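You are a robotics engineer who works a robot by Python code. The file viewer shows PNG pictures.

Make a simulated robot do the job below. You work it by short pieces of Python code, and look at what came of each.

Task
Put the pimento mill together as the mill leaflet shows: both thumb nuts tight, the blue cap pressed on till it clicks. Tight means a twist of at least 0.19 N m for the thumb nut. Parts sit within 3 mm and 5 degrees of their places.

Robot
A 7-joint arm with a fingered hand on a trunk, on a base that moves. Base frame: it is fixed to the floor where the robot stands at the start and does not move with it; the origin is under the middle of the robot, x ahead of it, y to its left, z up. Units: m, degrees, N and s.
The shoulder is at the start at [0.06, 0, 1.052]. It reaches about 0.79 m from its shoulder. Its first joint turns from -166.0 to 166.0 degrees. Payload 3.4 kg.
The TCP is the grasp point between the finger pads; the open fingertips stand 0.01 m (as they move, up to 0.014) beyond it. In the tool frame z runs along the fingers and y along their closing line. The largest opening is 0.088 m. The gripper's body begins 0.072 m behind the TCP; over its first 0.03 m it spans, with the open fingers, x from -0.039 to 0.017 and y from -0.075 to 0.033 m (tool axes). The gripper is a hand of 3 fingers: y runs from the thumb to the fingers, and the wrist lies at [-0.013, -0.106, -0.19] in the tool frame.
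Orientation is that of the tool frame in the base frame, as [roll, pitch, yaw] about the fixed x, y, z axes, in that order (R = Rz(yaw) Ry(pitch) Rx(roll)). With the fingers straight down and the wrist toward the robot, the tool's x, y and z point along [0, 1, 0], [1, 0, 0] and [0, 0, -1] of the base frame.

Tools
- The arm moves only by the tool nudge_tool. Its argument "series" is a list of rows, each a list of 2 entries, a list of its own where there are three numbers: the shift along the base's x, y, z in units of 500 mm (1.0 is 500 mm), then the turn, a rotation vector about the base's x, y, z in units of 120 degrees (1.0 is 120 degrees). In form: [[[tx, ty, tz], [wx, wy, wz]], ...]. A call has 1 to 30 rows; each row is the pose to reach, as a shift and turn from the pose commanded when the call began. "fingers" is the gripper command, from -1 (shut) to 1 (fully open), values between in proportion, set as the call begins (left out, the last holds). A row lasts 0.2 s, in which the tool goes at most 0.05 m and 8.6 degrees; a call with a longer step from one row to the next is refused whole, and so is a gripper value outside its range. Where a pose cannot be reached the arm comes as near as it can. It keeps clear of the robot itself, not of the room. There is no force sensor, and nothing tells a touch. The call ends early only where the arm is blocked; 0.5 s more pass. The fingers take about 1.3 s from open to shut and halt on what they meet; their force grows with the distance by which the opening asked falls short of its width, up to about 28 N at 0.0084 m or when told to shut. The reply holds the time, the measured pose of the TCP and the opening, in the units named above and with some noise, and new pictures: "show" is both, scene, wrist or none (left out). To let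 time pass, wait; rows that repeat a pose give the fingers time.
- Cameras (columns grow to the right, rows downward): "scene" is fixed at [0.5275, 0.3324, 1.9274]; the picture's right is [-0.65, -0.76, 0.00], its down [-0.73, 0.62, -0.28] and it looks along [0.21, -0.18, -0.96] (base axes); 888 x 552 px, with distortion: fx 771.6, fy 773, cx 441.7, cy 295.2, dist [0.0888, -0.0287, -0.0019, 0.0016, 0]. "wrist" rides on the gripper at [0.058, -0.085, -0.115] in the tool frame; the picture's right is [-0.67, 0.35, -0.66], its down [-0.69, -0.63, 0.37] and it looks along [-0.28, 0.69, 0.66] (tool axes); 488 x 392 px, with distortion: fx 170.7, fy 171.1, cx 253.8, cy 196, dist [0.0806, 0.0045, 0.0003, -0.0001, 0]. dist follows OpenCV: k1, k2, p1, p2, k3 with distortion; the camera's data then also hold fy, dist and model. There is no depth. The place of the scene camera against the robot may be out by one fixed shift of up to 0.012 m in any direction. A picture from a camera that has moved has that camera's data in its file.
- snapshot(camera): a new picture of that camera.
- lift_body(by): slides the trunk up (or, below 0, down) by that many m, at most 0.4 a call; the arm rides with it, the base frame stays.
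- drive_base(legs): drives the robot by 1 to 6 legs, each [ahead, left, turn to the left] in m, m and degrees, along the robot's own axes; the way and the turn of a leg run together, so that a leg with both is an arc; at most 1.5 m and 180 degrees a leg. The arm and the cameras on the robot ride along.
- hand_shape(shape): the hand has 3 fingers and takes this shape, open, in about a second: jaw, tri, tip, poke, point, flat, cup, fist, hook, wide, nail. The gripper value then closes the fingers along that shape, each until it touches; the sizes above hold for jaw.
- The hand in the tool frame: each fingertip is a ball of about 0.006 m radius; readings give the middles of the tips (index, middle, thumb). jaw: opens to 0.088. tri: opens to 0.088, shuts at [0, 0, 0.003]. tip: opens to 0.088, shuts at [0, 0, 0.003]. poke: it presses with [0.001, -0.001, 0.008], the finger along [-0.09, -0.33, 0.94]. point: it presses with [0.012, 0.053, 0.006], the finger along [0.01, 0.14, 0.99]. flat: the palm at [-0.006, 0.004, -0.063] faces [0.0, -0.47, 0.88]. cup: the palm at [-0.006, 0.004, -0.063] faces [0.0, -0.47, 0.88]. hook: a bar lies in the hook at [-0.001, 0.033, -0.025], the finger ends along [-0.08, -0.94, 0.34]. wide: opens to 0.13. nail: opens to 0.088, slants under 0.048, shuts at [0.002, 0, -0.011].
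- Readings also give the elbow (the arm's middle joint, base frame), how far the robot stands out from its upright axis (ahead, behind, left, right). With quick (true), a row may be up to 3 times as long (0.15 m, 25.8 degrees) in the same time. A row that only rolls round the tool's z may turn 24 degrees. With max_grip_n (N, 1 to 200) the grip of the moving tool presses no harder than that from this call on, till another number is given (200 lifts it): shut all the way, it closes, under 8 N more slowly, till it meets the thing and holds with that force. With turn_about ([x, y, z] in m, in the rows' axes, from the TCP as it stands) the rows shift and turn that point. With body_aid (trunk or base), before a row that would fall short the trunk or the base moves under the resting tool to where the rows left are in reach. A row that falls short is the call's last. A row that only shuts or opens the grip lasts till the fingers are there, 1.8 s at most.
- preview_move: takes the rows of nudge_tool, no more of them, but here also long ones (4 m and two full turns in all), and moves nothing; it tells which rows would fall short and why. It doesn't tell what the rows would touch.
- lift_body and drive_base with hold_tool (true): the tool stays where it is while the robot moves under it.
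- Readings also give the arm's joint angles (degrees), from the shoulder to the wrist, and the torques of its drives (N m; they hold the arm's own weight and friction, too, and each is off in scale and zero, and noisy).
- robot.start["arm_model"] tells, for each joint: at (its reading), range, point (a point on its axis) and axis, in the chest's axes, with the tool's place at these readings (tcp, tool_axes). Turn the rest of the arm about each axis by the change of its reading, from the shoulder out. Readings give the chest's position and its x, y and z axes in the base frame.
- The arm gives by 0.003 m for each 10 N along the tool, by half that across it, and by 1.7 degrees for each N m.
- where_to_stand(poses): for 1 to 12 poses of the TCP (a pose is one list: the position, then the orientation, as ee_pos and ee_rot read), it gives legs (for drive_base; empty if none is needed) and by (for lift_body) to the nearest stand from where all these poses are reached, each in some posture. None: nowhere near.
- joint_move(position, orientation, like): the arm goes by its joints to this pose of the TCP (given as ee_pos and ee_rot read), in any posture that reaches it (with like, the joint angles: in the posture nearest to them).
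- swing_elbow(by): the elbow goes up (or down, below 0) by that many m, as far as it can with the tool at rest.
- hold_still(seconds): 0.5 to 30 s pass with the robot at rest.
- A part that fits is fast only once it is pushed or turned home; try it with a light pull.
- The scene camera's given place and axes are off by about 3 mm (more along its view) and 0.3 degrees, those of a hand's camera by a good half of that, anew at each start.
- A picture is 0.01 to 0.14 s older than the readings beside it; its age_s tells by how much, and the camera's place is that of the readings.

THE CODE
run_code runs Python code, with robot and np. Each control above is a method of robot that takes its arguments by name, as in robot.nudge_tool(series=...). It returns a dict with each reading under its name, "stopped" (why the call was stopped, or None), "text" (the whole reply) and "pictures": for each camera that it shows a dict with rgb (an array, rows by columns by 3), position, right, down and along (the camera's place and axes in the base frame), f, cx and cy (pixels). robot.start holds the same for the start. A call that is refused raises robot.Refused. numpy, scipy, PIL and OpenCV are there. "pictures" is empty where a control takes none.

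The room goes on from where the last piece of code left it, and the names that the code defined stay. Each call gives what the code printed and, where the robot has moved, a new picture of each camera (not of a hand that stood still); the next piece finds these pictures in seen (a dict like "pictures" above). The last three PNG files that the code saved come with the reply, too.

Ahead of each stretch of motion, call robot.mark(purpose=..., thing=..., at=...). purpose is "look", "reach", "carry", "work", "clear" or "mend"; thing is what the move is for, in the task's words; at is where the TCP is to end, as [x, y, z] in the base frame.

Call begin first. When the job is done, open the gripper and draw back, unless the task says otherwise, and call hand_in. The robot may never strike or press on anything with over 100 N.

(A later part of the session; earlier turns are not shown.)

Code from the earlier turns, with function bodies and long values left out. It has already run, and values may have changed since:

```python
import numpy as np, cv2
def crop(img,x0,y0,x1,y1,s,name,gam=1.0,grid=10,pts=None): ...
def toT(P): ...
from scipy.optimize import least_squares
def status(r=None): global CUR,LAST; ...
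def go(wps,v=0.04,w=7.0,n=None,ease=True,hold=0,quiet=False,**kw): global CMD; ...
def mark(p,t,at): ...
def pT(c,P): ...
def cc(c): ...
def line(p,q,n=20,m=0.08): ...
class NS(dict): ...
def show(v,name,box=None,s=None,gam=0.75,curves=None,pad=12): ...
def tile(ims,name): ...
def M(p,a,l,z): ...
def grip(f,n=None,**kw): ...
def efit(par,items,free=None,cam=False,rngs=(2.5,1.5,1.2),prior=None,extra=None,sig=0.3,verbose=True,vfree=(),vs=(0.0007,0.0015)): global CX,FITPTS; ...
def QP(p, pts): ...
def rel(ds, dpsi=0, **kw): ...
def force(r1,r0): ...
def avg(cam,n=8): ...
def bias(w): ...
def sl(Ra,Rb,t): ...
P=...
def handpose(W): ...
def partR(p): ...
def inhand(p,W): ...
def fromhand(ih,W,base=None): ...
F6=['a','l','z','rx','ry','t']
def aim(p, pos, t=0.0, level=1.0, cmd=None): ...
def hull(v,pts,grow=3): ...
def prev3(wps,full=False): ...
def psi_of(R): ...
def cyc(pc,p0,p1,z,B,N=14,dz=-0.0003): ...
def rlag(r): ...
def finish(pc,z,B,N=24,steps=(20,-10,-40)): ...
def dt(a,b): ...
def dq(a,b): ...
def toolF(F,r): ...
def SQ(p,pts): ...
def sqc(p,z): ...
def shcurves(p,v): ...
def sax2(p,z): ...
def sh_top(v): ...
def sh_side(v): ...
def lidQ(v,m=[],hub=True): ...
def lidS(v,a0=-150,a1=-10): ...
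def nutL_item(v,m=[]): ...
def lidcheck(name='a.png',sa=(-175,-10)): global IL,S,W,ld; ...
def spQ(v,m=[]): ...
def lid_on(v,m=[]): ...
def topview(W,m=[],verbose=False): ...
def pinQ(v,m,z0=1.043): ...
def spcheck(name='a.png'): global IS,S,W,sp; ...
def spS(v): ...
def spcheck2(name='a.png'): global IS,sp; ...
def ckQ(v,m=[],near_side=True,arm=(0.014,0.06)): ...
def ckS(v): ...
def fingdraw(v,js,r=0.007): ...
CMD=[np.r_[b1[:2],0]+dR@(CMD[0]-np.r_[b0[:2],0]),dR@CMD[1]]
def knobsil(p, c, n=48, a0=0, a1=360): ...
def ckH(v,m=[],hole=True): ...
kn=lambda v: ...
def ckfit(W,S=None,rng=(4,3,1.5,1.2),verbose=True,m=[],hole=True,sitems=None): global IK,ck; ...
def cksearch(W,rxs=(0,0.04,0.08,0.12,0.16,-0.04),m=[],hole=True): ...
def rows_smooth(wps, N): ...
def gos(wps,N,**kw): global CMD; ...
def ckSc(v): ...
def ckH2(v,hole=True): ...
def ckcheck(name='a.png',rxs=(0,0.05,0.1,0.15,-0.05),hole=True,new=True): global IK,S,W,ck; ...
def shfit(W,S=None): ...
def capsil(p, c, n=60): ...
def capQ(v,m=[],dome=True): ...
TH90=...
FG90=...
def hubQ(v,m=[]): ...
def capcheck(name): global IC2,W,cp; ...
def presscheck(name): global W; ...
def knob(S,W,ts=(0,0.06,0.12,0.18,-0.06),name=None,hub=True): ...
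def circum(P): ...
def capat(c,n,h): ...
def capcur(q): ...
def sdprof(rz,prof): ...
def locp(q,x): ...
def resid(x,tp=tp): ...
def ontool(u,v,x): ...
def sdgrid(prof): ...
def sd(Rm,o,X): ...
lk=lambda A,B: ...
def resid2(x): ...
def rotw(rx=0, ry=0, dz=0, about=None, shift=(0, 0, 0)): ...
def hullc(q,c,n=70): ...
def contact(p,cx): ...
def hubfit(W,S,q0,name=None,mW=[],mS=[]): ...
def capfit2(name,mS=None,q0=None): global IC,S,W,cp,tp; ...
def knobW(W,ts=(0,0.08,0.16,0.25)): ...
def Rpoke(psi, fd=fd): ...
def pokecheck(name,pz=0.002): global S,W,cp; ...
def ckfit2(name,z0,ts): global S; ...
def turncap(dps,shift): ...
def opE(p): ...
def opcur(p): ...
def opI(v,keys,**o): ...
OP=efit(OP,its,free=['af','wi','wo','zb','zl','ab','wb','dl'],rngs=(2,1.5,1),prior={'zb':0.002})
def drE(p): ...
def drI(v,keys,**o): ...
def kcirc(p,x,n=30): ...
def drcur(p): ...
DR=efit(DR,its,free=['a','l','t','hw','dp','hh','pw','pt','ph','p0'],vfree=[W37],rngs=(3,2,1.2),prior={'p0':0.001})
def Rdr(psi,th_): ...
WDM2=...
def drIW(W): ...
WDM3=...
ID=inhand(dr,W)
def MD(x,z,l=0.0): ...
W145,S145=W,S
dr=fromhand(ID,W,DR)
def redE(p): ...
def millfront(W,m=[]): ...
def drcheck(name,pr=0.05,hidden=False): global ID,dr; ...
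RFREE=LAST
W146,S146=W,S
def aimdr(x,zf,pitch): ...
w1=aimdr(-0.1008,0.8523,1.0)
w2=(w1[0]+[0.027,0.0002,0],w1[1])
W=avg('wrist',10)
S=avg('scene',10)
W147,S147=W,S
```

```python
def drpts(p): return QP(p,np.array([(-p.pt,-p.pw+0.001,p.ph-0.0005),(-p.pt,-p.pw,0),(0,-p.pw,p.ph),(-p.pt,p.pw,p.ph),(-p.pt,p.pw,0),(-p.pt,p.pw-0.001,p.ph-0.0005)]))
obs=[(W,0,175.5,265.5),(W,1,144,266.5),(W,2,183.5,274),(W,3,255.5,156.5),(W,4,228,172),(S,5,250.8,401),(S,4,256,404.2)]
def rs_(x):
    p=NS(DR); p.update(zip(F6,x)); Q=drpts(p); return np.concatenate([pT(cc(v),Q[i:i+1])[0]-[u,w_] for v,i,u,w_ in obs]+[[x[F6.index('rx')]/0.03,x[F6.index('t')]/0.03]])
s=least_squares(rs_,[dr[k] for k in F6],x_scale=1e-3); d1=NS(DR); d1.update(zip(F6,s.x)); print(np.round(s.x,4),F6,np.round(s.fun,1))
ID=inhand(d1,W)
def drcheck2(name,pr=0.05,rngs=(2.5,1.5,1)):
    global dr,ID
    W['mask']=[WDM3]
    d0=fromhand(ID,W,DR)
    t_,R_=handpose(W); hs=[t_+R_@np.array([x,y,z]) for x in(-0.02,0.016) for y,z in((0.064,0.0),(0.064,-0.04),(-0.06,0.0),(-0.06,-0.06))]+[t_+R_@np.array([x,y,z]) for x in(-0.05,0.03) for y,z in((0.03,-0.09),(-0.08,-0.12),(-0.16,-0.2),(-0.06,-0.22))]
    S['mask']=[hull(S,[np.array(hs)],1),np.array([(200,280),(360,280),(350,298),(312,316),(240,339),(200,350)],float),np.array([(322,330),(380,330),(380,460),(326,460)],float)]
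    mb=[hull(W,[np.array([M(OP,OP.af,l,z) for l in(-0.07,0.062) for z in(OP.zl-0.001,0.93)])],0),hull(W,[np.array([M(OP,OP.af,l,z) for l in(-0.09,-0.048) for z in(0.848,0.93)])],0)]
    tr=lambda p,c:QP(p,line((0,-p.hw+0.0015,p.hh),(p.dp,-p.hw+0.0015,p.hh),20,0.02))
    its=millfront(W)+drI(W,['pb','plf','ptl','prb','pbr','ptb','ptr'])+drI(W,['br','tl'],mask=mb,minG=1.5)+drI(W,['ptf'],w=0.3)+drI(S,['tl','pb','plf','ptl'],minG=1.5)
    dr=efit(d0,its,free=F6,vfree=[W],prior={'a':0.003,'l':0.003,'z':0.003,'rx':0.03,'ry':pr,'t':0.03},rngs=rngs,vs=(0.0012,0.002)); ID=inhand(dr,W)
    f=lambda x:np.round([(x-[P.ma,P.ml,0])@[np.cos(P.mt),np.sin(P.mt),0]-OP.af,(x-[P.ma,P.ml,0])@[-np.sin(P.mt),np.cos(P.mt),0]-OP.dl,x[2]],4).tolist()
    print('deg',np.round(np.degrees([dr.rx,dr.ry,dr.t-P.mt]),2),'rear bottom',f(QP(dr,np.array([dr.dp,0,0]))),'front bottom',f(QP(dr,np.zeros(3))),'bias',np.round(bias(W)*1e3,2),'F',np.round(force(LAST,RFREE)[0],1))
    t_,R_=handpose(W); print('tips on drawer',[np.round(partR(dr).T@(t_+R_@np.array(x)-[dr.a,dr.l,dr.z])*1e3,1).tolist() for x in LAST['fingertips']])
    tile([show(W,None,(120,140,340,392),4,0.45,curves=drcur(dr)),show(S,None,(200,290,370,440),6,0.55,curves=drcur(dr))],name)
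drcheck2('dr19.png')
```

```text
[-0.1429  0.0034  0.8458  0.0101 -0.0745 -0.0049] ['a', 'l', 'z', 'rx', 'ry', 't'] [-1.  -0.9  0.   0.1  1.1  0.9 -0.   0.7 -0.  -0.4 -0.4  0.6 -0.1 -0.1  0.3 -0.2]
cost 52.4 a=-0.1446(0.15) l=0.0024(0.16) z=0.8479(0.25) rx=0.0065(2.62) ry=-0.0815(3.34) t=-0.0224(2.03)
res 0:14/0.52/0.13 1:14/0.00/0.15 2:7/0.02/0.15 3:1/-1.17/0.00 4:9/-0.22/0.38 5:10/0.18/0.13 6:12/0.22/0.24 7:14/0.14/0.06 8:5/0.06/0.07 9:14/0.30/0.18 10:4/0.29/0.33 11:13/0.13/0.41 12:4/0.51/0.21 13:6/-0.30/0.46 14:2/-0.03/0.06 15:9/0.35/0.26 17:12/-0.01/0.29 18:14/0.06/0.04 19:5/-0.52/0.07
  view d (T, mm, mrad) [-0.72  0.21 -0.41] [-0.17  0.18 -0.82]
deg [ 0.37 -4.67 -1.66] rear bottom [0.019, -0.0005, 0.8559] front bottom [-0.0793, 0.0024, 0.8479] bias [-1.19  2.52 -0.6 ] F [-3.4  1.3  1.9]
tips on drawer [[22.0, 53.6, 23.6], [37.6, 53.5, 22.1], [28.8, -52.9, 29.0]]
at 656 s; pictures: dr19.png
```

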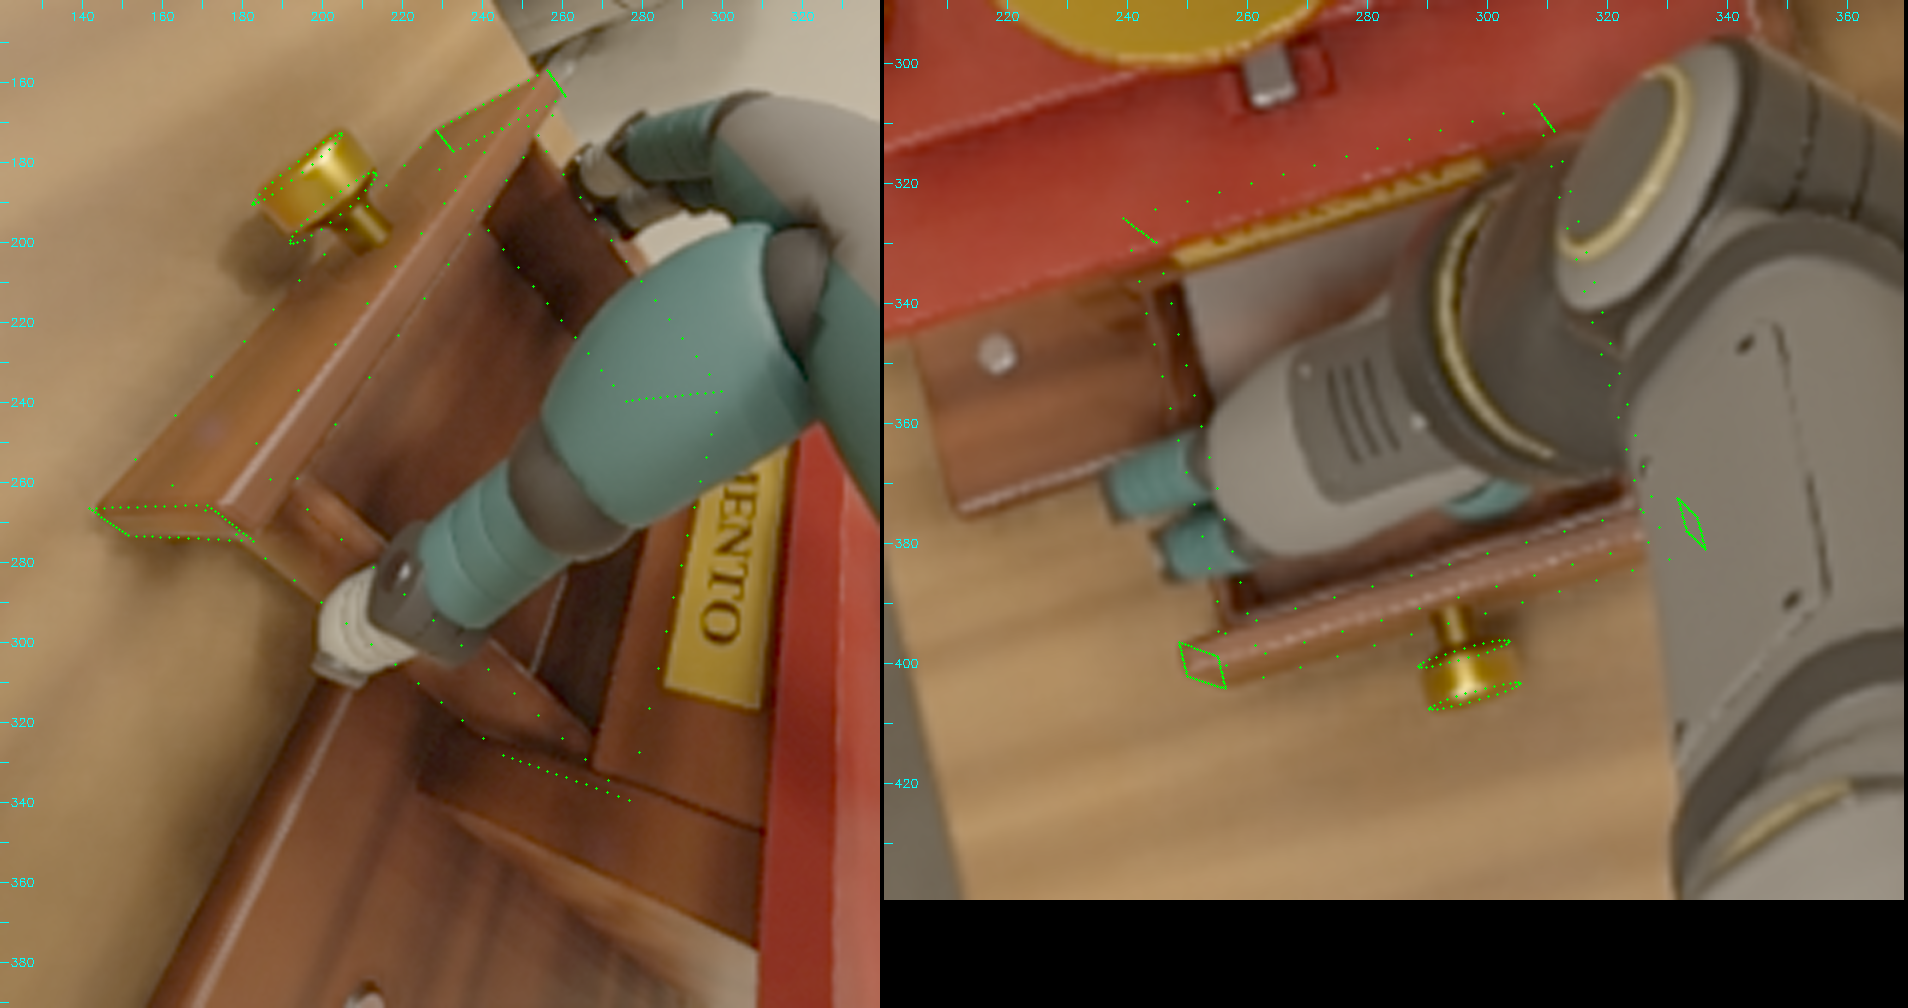

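```python
r0=LAST
rel([[0.003,-0.001,0.002],[0.015,-0.0016,0.002]],v=0.004)
W=avg('wrist',10); S=avg('scene',10); W['d']=W147['d'].copy()
drcheck2('dr20.png',rngs=(5,3,1.5,1)); W148,S148=W,S; print(force(LAST,r0)[0])
```

```text
t 656.9 stop None T [-0.1026  0.0033  0.8788] psi 89.32 zax [ 0.215  -0.0277 -0.9762] err(mm) [-0.72  3.14 -0.12] open 0.0958
   q [-40.7, 37.1, -32.5, 100.6, 74.0, 51.4, -129.1] tau [0.54, -9.18, -1.88, -4.39, 0.17, -0.28, 0.02] tips [[0.0063, 0.051, 0.0001], [-0.009, 0.0508, 0.0038], [0.0005, -0.0567, -0.0007]] trunk [-0.529, 0.061]
   moved(mm) [14.75 -0.77  2.06]
cost 60.2 a=-0.1295(0.15) l=0.0007(0.16) z=0.8499(0.27) rx=-0.0022(3.24) ry=-0.0593(3.37) t=-0.0065(2.22)
res 0:14/0.50/0.10 1:14/0.03/0.29 2:5/-0.35/0.59 4:9/-0.16/0.25 5:8/0.18/0.12 6:13/0.07/0.28 7:14/0.02/0.07 8:5/-0.02/0.10 9:14/0.25/0.23 10:3/0.38/0.38 11:14/-0.04/0.42 12:3/1.01/0.28 13:4/-0.60/0.51 14:2/0.32/0.51 15:14/0.40/0.35 17:13/-0.02/0.31 18:14/-0.14/0.15 19:5/-0.22/0.66
  view d (T, mm, mrad) [-0.48 -0.44 -0.76] [-1.05 -0.23 -0.11]
deg [-0.13 -3.4  -0.75] rear bottom [0.0343, -0.0007, 0.8558] front bottom [-0.0642, 0.0006, 0.8499] bias [-1.2   2.7  -0.88] F [-1.7  1.8 -0.3]
tips on drawer [[22.1, 53.3, 24.1], [37.7, 53.0, 22.9], [27.2, -54.4, 28.5]]
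[ 1.766   0.5438 -2.1367]
at 657 s; pictures: scene, wrist, dr20.png
```

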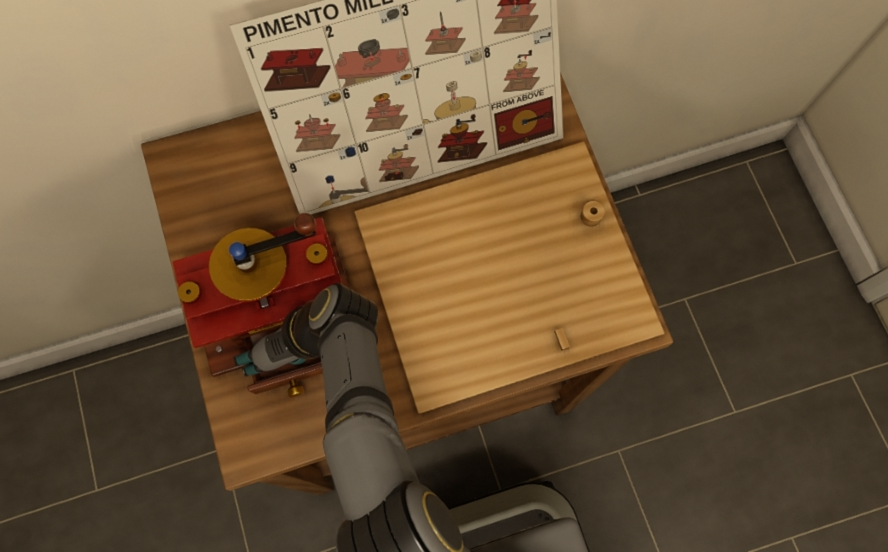

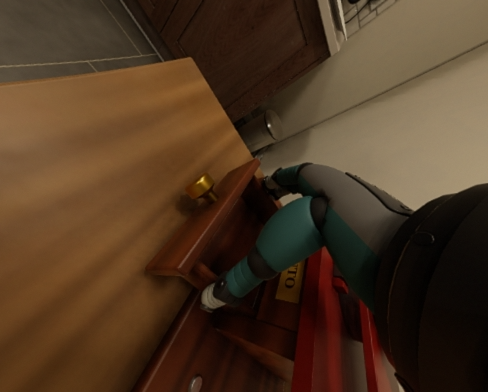

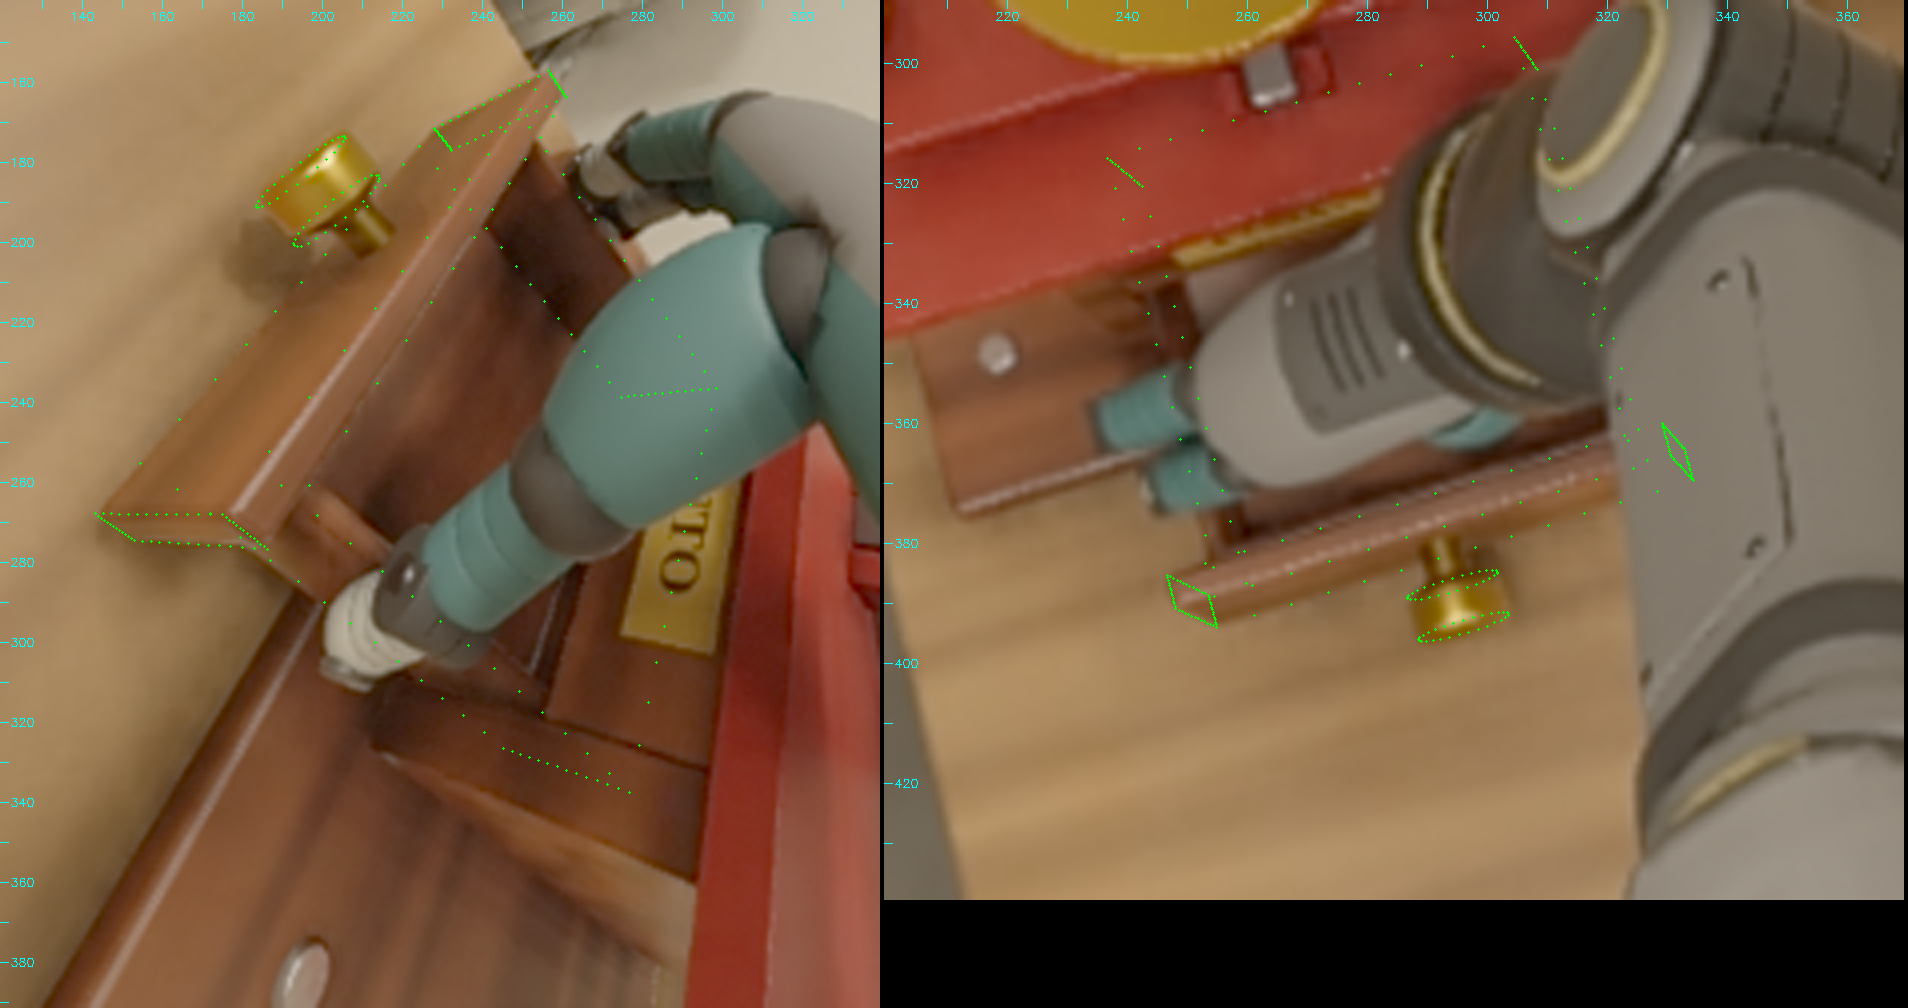

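```python
rel([[0.014,-0.0003,-0.0005]],v=0.005)
print(force(LAST,r0)[0])
mark('clear','drawer',toT(CMD[0])+[-0.075,0,0.0])
grip(0.84)
W=avg('wrist',10); S=avg('scene',10); W['d']=W148['d'].copy()
WDM3_=WDM3; WDM3=WDM2
drcheck2('dr21.png',pr=0.1,rngs=(6,4,2,1)); W149,S149=W,S
```

```text
t 658.2 stop None T [-0.0883  0.0029  0.8789] psi 89.36 zax [ 0.2136 -0.0271 -0.9766] err(mm) [-0.44  3.05  0.49] open 0.0954
   q [-39.1, 39.5, -32.2, 96.5, 73.5, 53.0, -127.7] tau [0.53, -8.92, -2.25, -4.19, 0.07, -0.58, -0.03] tips [[0.006, 0.0521, -0.0001], [-0.0077, 0.051, 0.0037], [-0.0001, -0.0554, -0.0011]] trunk [-0.529, 0.061]
   moved(mm) [14.28 -0.39  0.11]
[ 1.344   0.8689 -1.4098]
t 659.9 stop None T [-0.0877  0.0007  0.877 ] psi 89.13 zax [ 0.2156 -0.0366 -0.9758] err(mm) [ 0.1   0.83 -1.45] open 0.1193
   q [-39.3, 39.7, -32.3, 96.4, 73.4, 52.5, -127.6] tau [0.11, -10.33, -1.43, -4.88, 0.39, 0.32, 0.0] tips [[0.0051, 0.0646, -0.0081], [-0.0084, 0.0667, -0.0074], [-0.0002, -0.0661, -0.0074]] trunk [-0.529, 0.061]
cost 43.9 a=-0.1169(0.16) l=0.0001(0.14) z=0.8517(0.26) rx=0.0069(2.48) ry=-0.0196(3.55) t=-0.0084(2.13)
res 0:10/0.67/0.23 1:7/-0.06/0.08 3:2/0.14/0.12 4:7/-0.05/0.38 5:6/0.14/0.29 6:12/0.18/0.34 7:14/0.08/0.15 8:5/-0.12/0.09 9:14/0.15/0.22 10:5/0.10/0.47 11:12/-0.00/0.33 12:4/0.23/0.13 13:6/-0.23/0.47 14:1/-0.19/0.00 15:8/0.39/0.33 17:12/0.00/0.25 18:13/-0.11/0.07 19:4/-0.29/0.45
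  view d (T, mm, mrad) [ 0.08  1.25 -0.41] [-0.07  0.23  0.52]
deg [ 0.4  -1.12 -0.86] rear bottom [0.0471, -0.0016, 0.8536] front bottom [-0.0515, -0.0001, 0.8517] bias [ 0.17  2.08 -1.86] F [-0.2  1.2 -3.1]
tips on drawer [[23.4, 67.1, 28.5], [36.8, 69.2, 30.4], [28.1, -63.5, 34.3]]
at 660 s; pictures: scene, wrist, dr21.png
```

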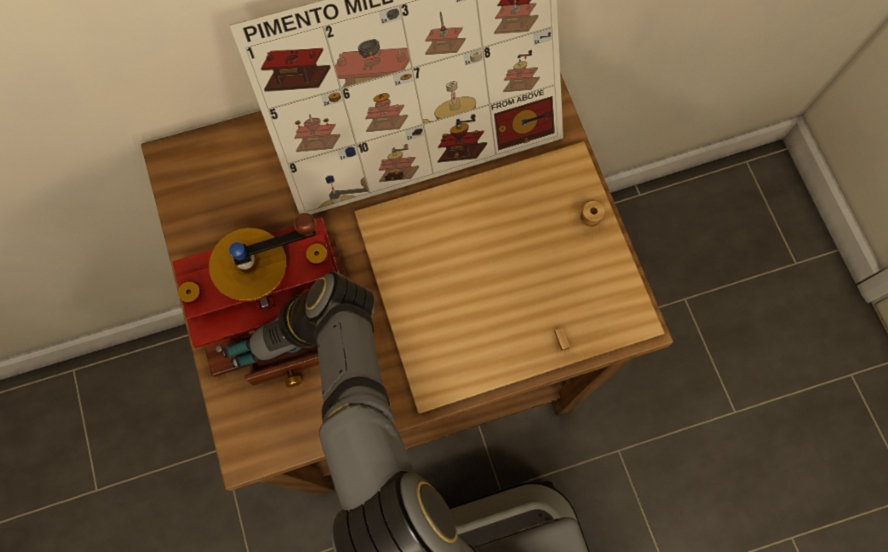

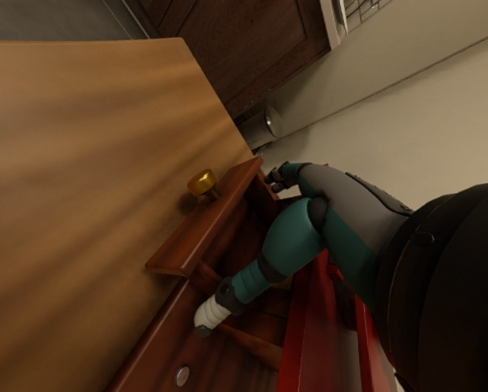

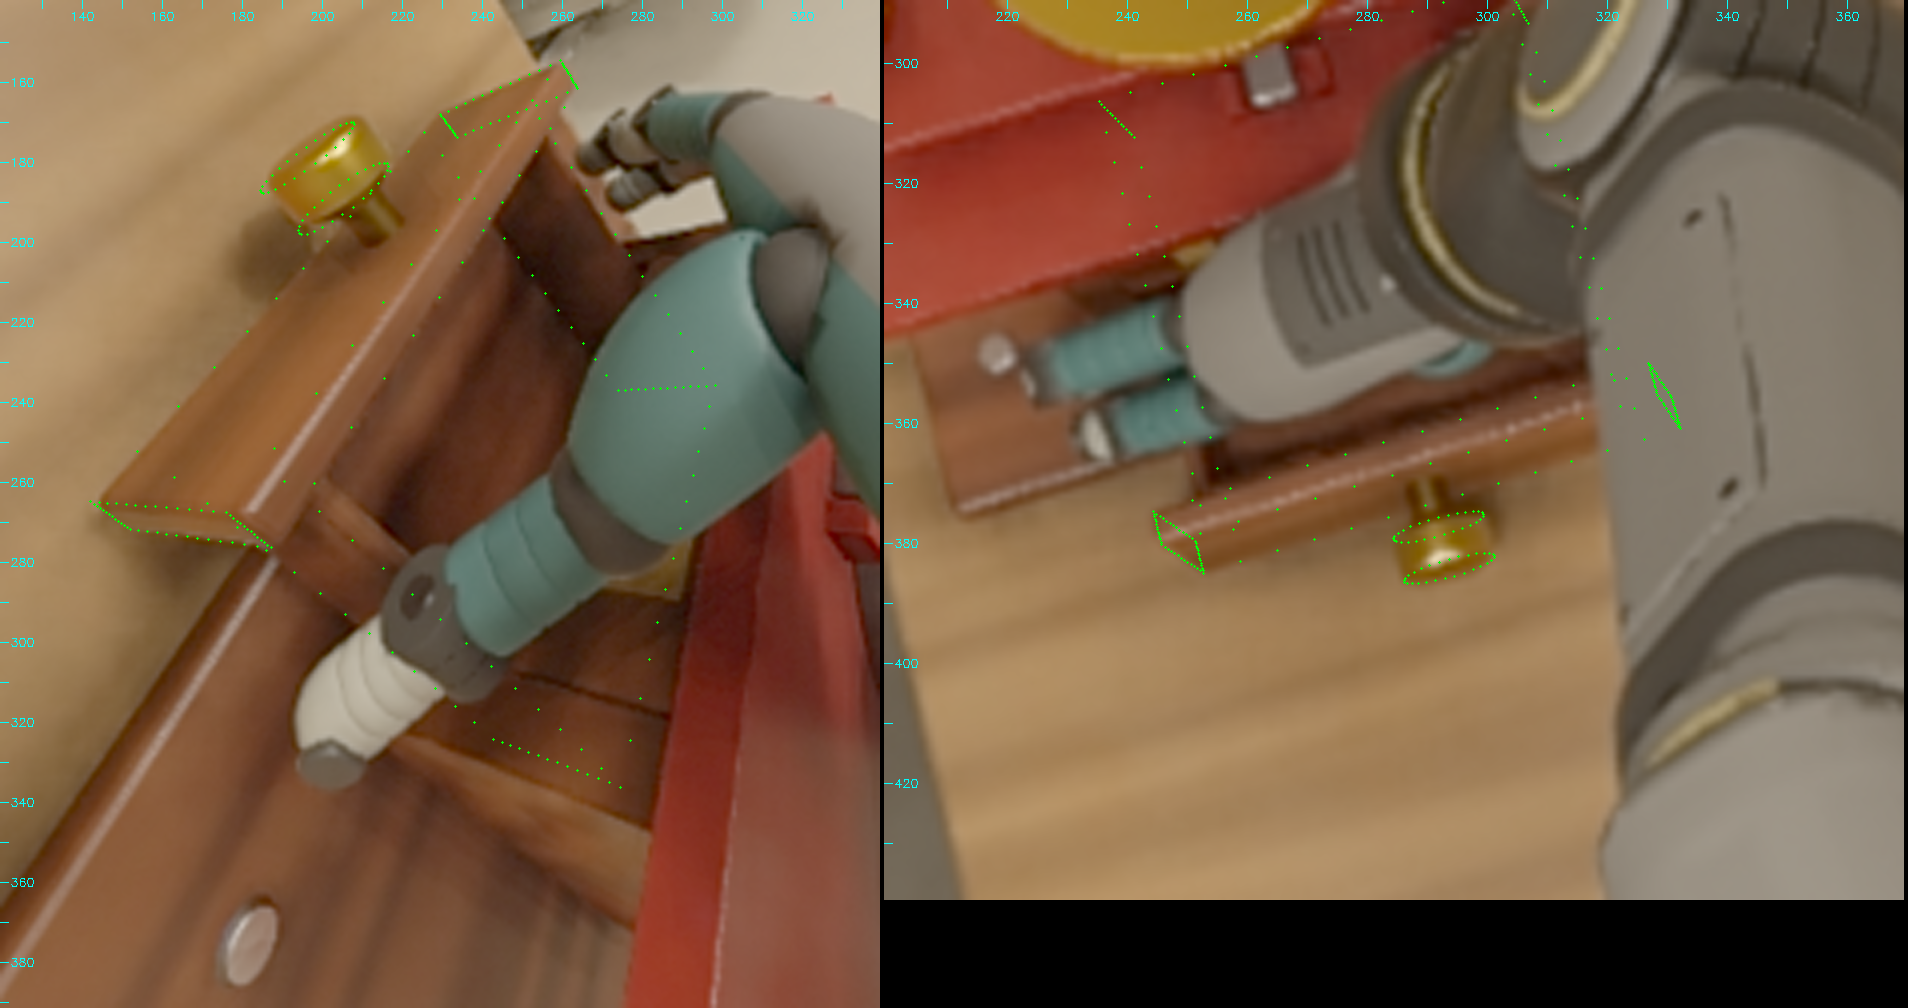

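```python
Rq=Rdr(90.4,20)
path=[((-0.091,0,0.891),CMD[1]),((-0.108,0,0.905),sl(CMD[1],Rq,0.3)),((-0.166,-0.002,0.903),Rq)]
p2=[((-0.172,-0.003,0.893),Rq),((-0.171,-0.004,0.8765),Rq)]
print(prev3(path+p2+[((-0.105,-0.004,0.8765),Rq)]))
go(path,v=0.018,w=4)
mark('work','drawer',np.array([-0.109,-0.004,0.8765]))
go(p2,n=7,fingers=-0.88,max_grip_n=6)
W=avg('wrist',10); S=avg('scene',10); W['d']=W149['d'].copy(); W150,S150=W,S
W['mask']=[TH90,FG90]; efit(OP,millfront(W),free=[],vfree=[W],rngs=(3,1.5,1),vs=(0.0012,0.002))
t_,R_=handpose(W); print('bias',bias(W)*1e3,'tips',[np.round(t_+R_@np.array(x),4).tolist() for x in LAST['fingertips']],'knob',QP(dr,np.array([-dr.kd,0,dr.kz])))
tile([show(W,None,(150,170,350,392),4,0.45,curves=drcur(dr)),show(S,None,(200,290,370,440),6,0.55,curves=drcur(dr))],'dr22.png')
```

```text
every row is in reach
t 661.7 stop None T [-0.1672  0.001   0.9006] psi 90.24 zax [ 0.3436 -0.0033 -0.9391] err(mm) [-1.17  3.01 -2.37] open 0.1193
   q [-45.2, 18.1, -30.2, 123.4, 79.8, 38.5, -144.3] tau [-0.55, -8.09, -0.6, -4.26, 0.27, 0.22, 0.08] tips [[0.0051, 0.0646, -0.0081], [-0.0084, 0.0667, -0.0074], [-0.0002, -0.0661, -0.0074]] trunk [-0.529, 0.061]
t 663.8 stop None T [-0.1705 -0.0009  0.8751] psi 90.20 zax [ 0.3436 -0.0047 -0.9391] err(mm) [ 0.51  3.1  -1.37] open 0.0107
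   q [-45.4, 21.9, -30.5, 125.0, 87.5, 39.1, -152.1] tau [-0.36, -7.81, -0.61, -3.99, 0.31, 0.38, 0.11] tips [[0.005, 0.0098, 0.0037], [-0.0085, 0.0097, 0.0036], [0.0009, -0.0147, 0.0034]] trunk [-0.529, 0.061]
cost 20.7 
res 0:14/0.66/0.05 1:14/-0.06/0.17 2:14/0.06/0.18 3:12/0.02/0.23 4:11/-0.37/0.21 5:11/0.38/0.17
  view d (T, mm, mrad) [-2.06 -0.62 -0.35] [ 0.8   0.24 -0.27]
bias [-1.548   2.4787 -1.7262] tips [[-0.176, 0.0082, 0.8695], [-0.1634, 0.0082, 0.8743], [-0.1722, -0.0162, 0.8714]] knob [-0.1453  0.0002  0.8724]
at 664 s; pictures: scene, wrist, dr22.png
```

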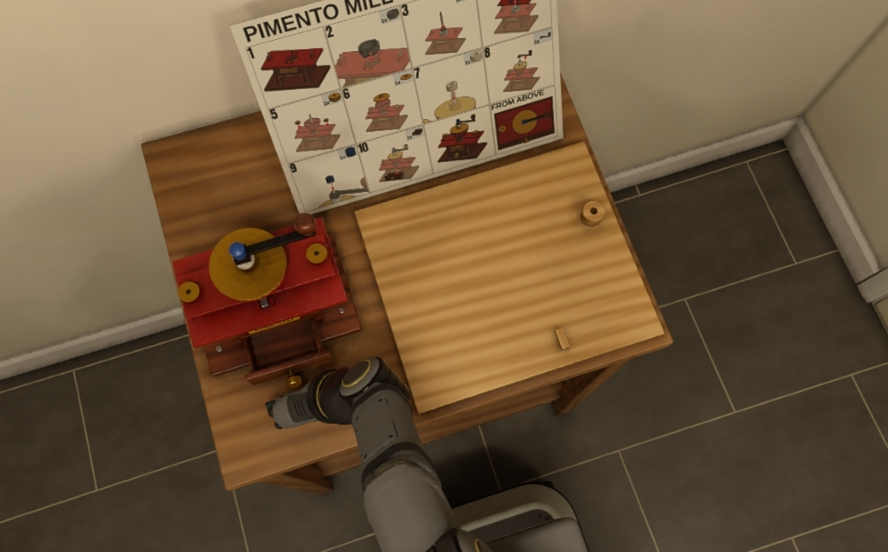

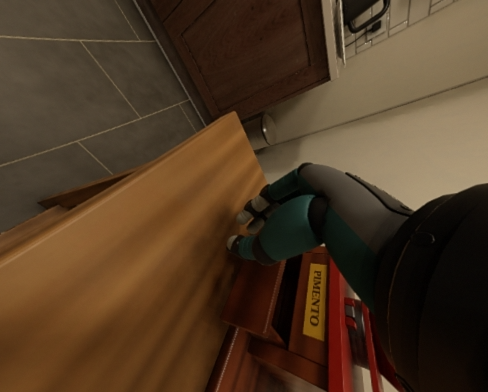

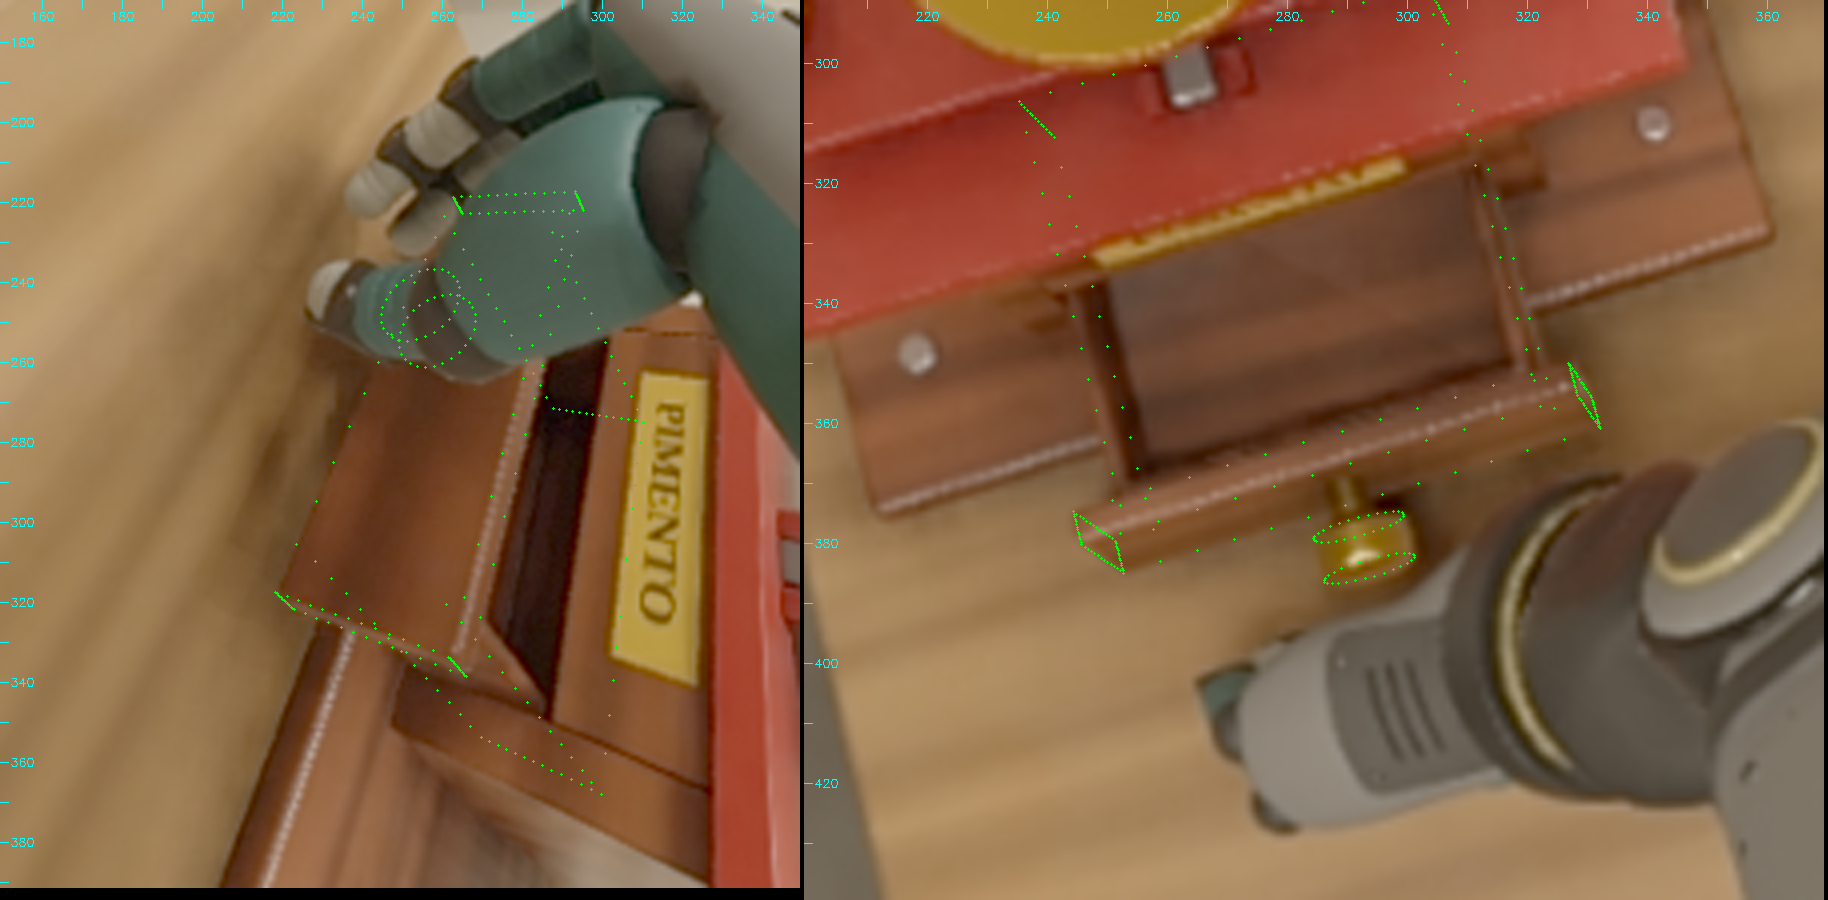

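```python
RFREE=LAST
rel([[0.007,-0.0065,-0.001],[0.057,-0.0062,-0.001]],v=0.009)
def drcheck3(name,x):
    global dr,W,S
    d_=W['d'].copy(); W=avg('wrist',10); S=avg('scene',10); W['d']=d_; W['mask']=[TH90,FG90]
    d0=NS(dr); o=MD(x,0.8512); d0.update(a=o[0],l=o[1],z=o[2],rx=0.0,ry=0.0,t=P.mt)
    t_,R_=handpose(W); hs=[t_+R_@np.array([x_,y,z]) for x_ in(-0.02,0.016) for y,z in((0.02,0.005),(0.05,-0.04),(-0.02,0.005),(-0.06,-0.06))]+[t_+R_@np.array([x_,y,z]) for x_ in(-0.05,0.03) for y,z in((0.03,-0.09),(-0.08,-0.12),(-0.16,-0.2),(-0.06,-0.22))]
    S['mask']=[hull(S,[np.array(hs)],1),np.array([(200,280),(360,280),(350,298),(312,311),(240,333),(200,346)],float)]
    its=millfront(W)[1:2]+millfront(W)[3:]+drI(W,['pb','prf','prb','ptb','ptf'],minG=1.5)+drI(S,['pb','plf','ptl','ptb','ptf'],minG=1.5)
    dr=efit(d0,its,free=['a','l','t','z'],vfree=[W],prior={'a':0.004,'l':0.002,'z':0.0005,'t':0.02},rngs=(4,2.5,1.2),vs=(0.0012,0.002))
    print('gap',(np.array([dr.a,dr.l])-[P.ma,P.ml])@[np.cos(P.mt),np.sin(P.mt)]-OP.af,'l',dr.l,'yaw',np.degrees(dr.t-P.mt),'bias',np.round(bias(W)*1e3,2),'F',np.round(force(LAST,RFREE)[0],1))
    t_,R_=handpose(W); print('tips',[np.round(t_+R_@np.array(x_),4).tolist() for x_ in LAST['fingertips']])
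    tile([show(W,None,(170,190,350,392),5,0.45,curves=drcur(dr)[7:]),show(S,None,(200,280,370,420),6,0.55,curves=drcur(dr)[7:])],name)
drcheck3('dr23.png',-0.006)
```

```text
t 665.9 stop None T [-0.1143 -0.0079  0.8735] psi 90.28 zax [ 0.3429 -0.0033 -0.9394] err(mm) [-0.34  2.32 -1.96] open 0.0062
   q [-40.1, 31.4, -30.6, 111.2, 83.2, 45.1, -146.2] tau [0.11, -9.27, -1.21, -4.66, 0.42, 0.24, 0.1] tips [[0.0052, 0.009, 0.0029], [-0.0085, 0.0097, 0.0036], [0.0, -0.01, 0.0032]] trunk [-0.529, 0.061]
   moved(mm) [56.15 -6.97 -1.59]
cost 40.2 a=-0.0730(0.15) l=0.0005(0.11) t=0.0097(3.52) z=0.8506(0.23)
res 0:14/0.07/0.37 1:4/0.37/0.64 2:11/-0.27/0.32 3:12/0.18/0.26 4:4/0.30/0.36 5:2/-1.06/0.08 6:9/0.07/0.05 7:5/-0.12/0.09 10:3/-0.65/0.92 11:5/-0.10/0.40 12:14/-0.00/0.11 13:1/-0.07/0.00
  view d (T, mm, mrad) [-3.83 -1.1   1.18] [-1.01 -0.43 -1.25]
gap -0.007637292640475468 l 0.0004773122577351867 yaw 0.1731659773617196 bias [-4.17  1.22 -0.79] F [ 0.4  1.2 -3.5]
tips [[-0.1221, -0.0, 0.8701], [-0.109, 0.0008, 0.8742], [-0.117, -0.019, 0.8718]]
at 666 s; pictures: scene, wrist, dr23.png
```

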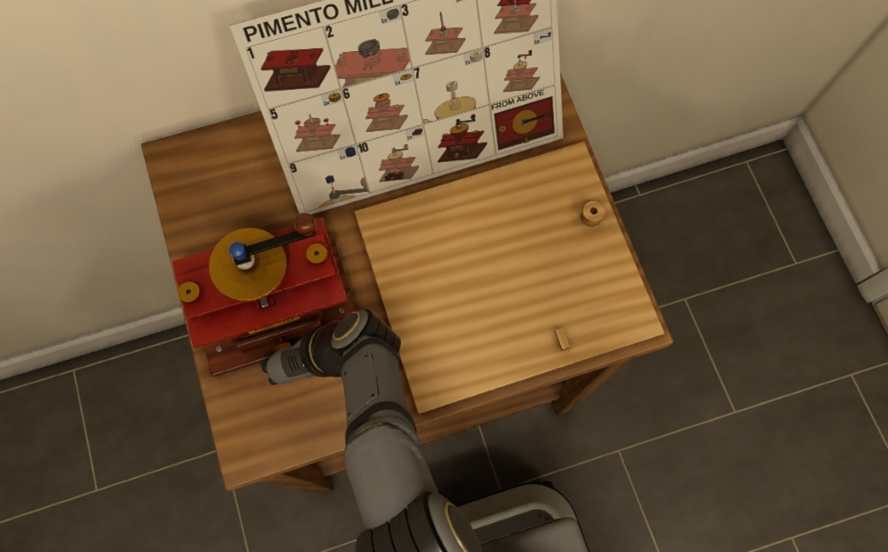

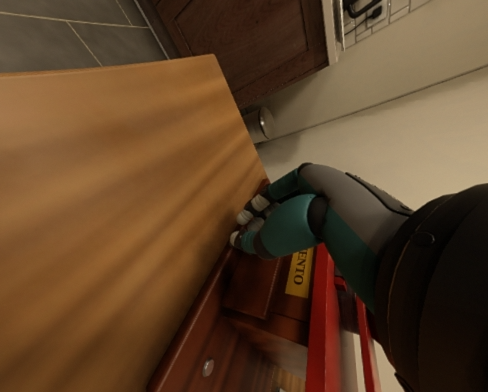

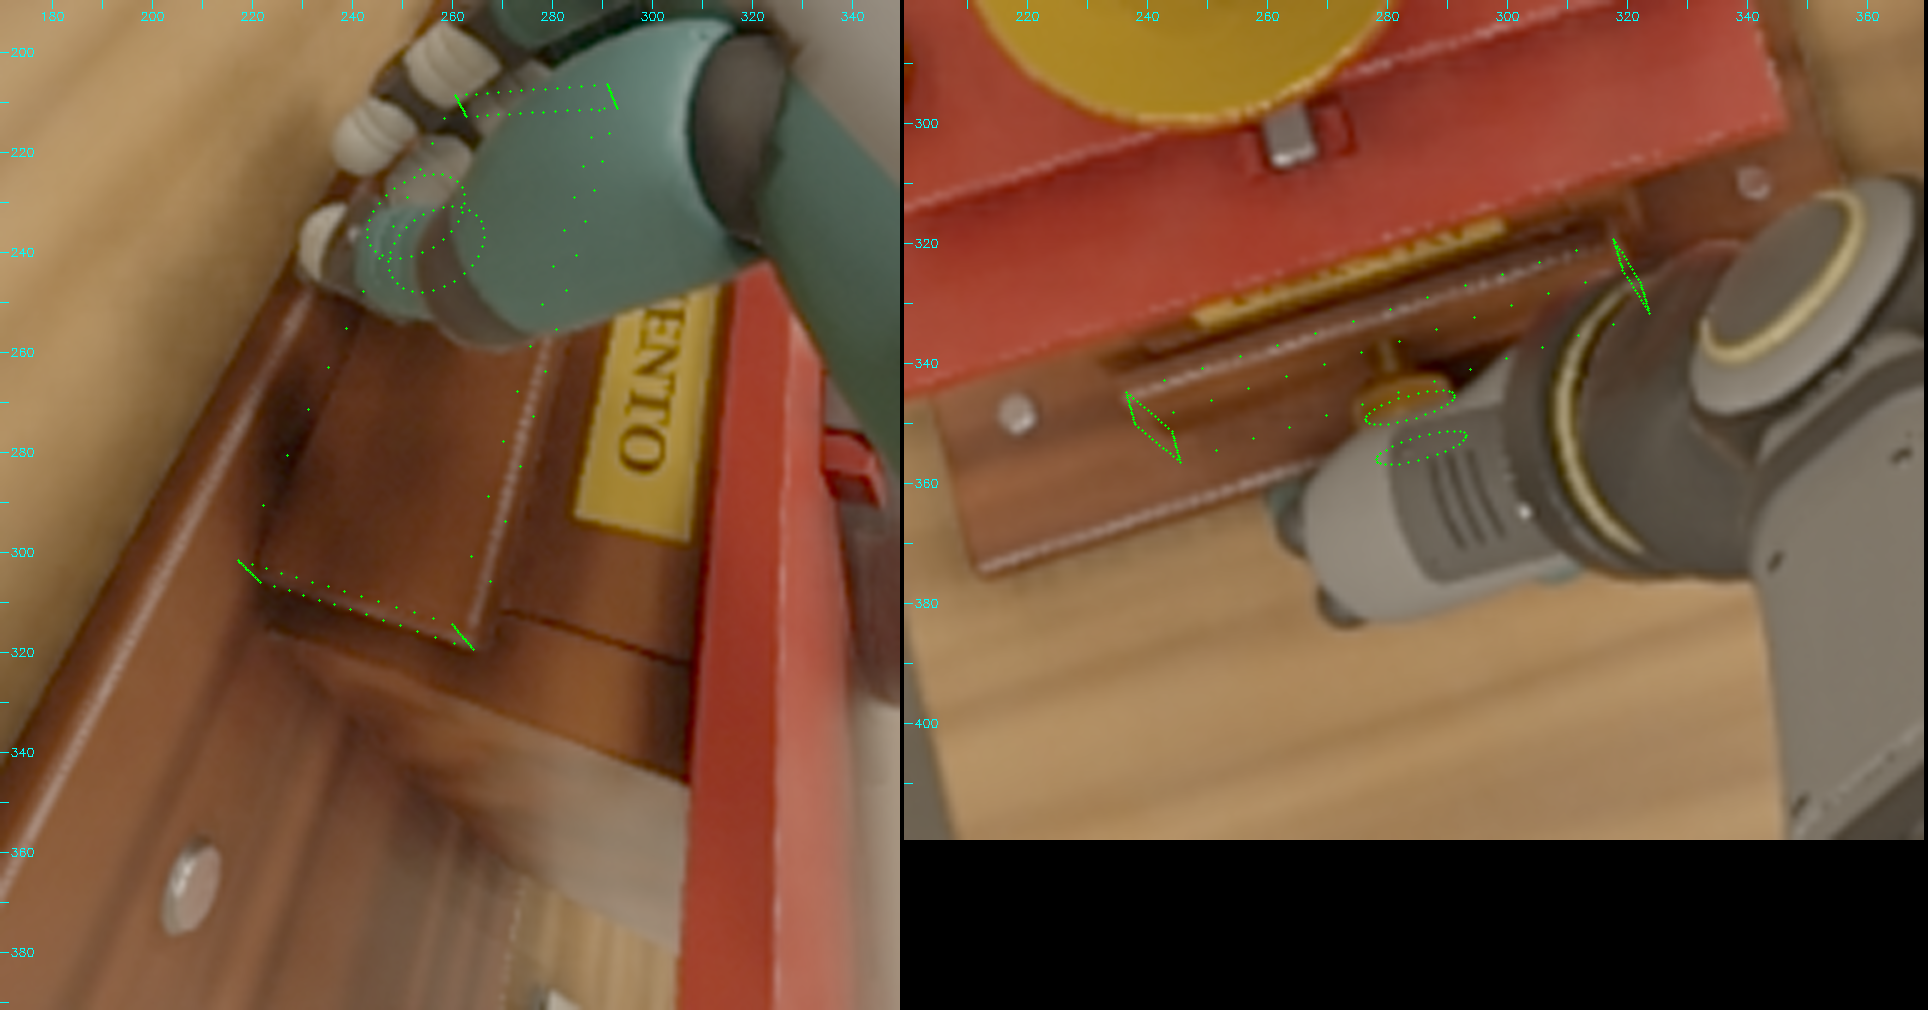

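```python
W151,S151=W,S; r0=LAST
rel([[0.007,0,0]],v=0.003)
print(force(LAST,r0)[0])
W=avg('wrist',10); S=avg('scene',10); W152,S152=W,S
tile([crop(S151,215,295,345,375,7,None,0.5),crop(S,215,295,345,375,7,None,0.5)],'dr24.png')
tile([crop(W151,200,240,320,360,7,None,0.4),crop(W,200,240,320,360,7,None,0.4)],'dr25.png')
```

```text
t 666.9 stop None T [-0.1104 -0.0073  0.8741] psi 90.39 zax [ 0.3412 -0.0031 -0.94  ] err(mm) [-3.42  2.92 -1.37] open 0.0064
   q [-39.7, 32.4, -30.5, 109.7, 82.6, 45.8, -145.3] tau [1.98, -11.32, -3.9, -8.29, 1.19, -1.33, -0.24] tips [[0.0052, 0.009, 0.0029], [-0.0088, 0.0084, 0.0024], [0.0003, -0.0112, 0.0026]] trunk [-0.529, 0.061]
   moved(mm) [3.92 0.6  0.6 ]
[-9.7241  0.522  -1.638 ]
at 667 s; pictures: scene, wrist, dr24.png, dr25.png
```

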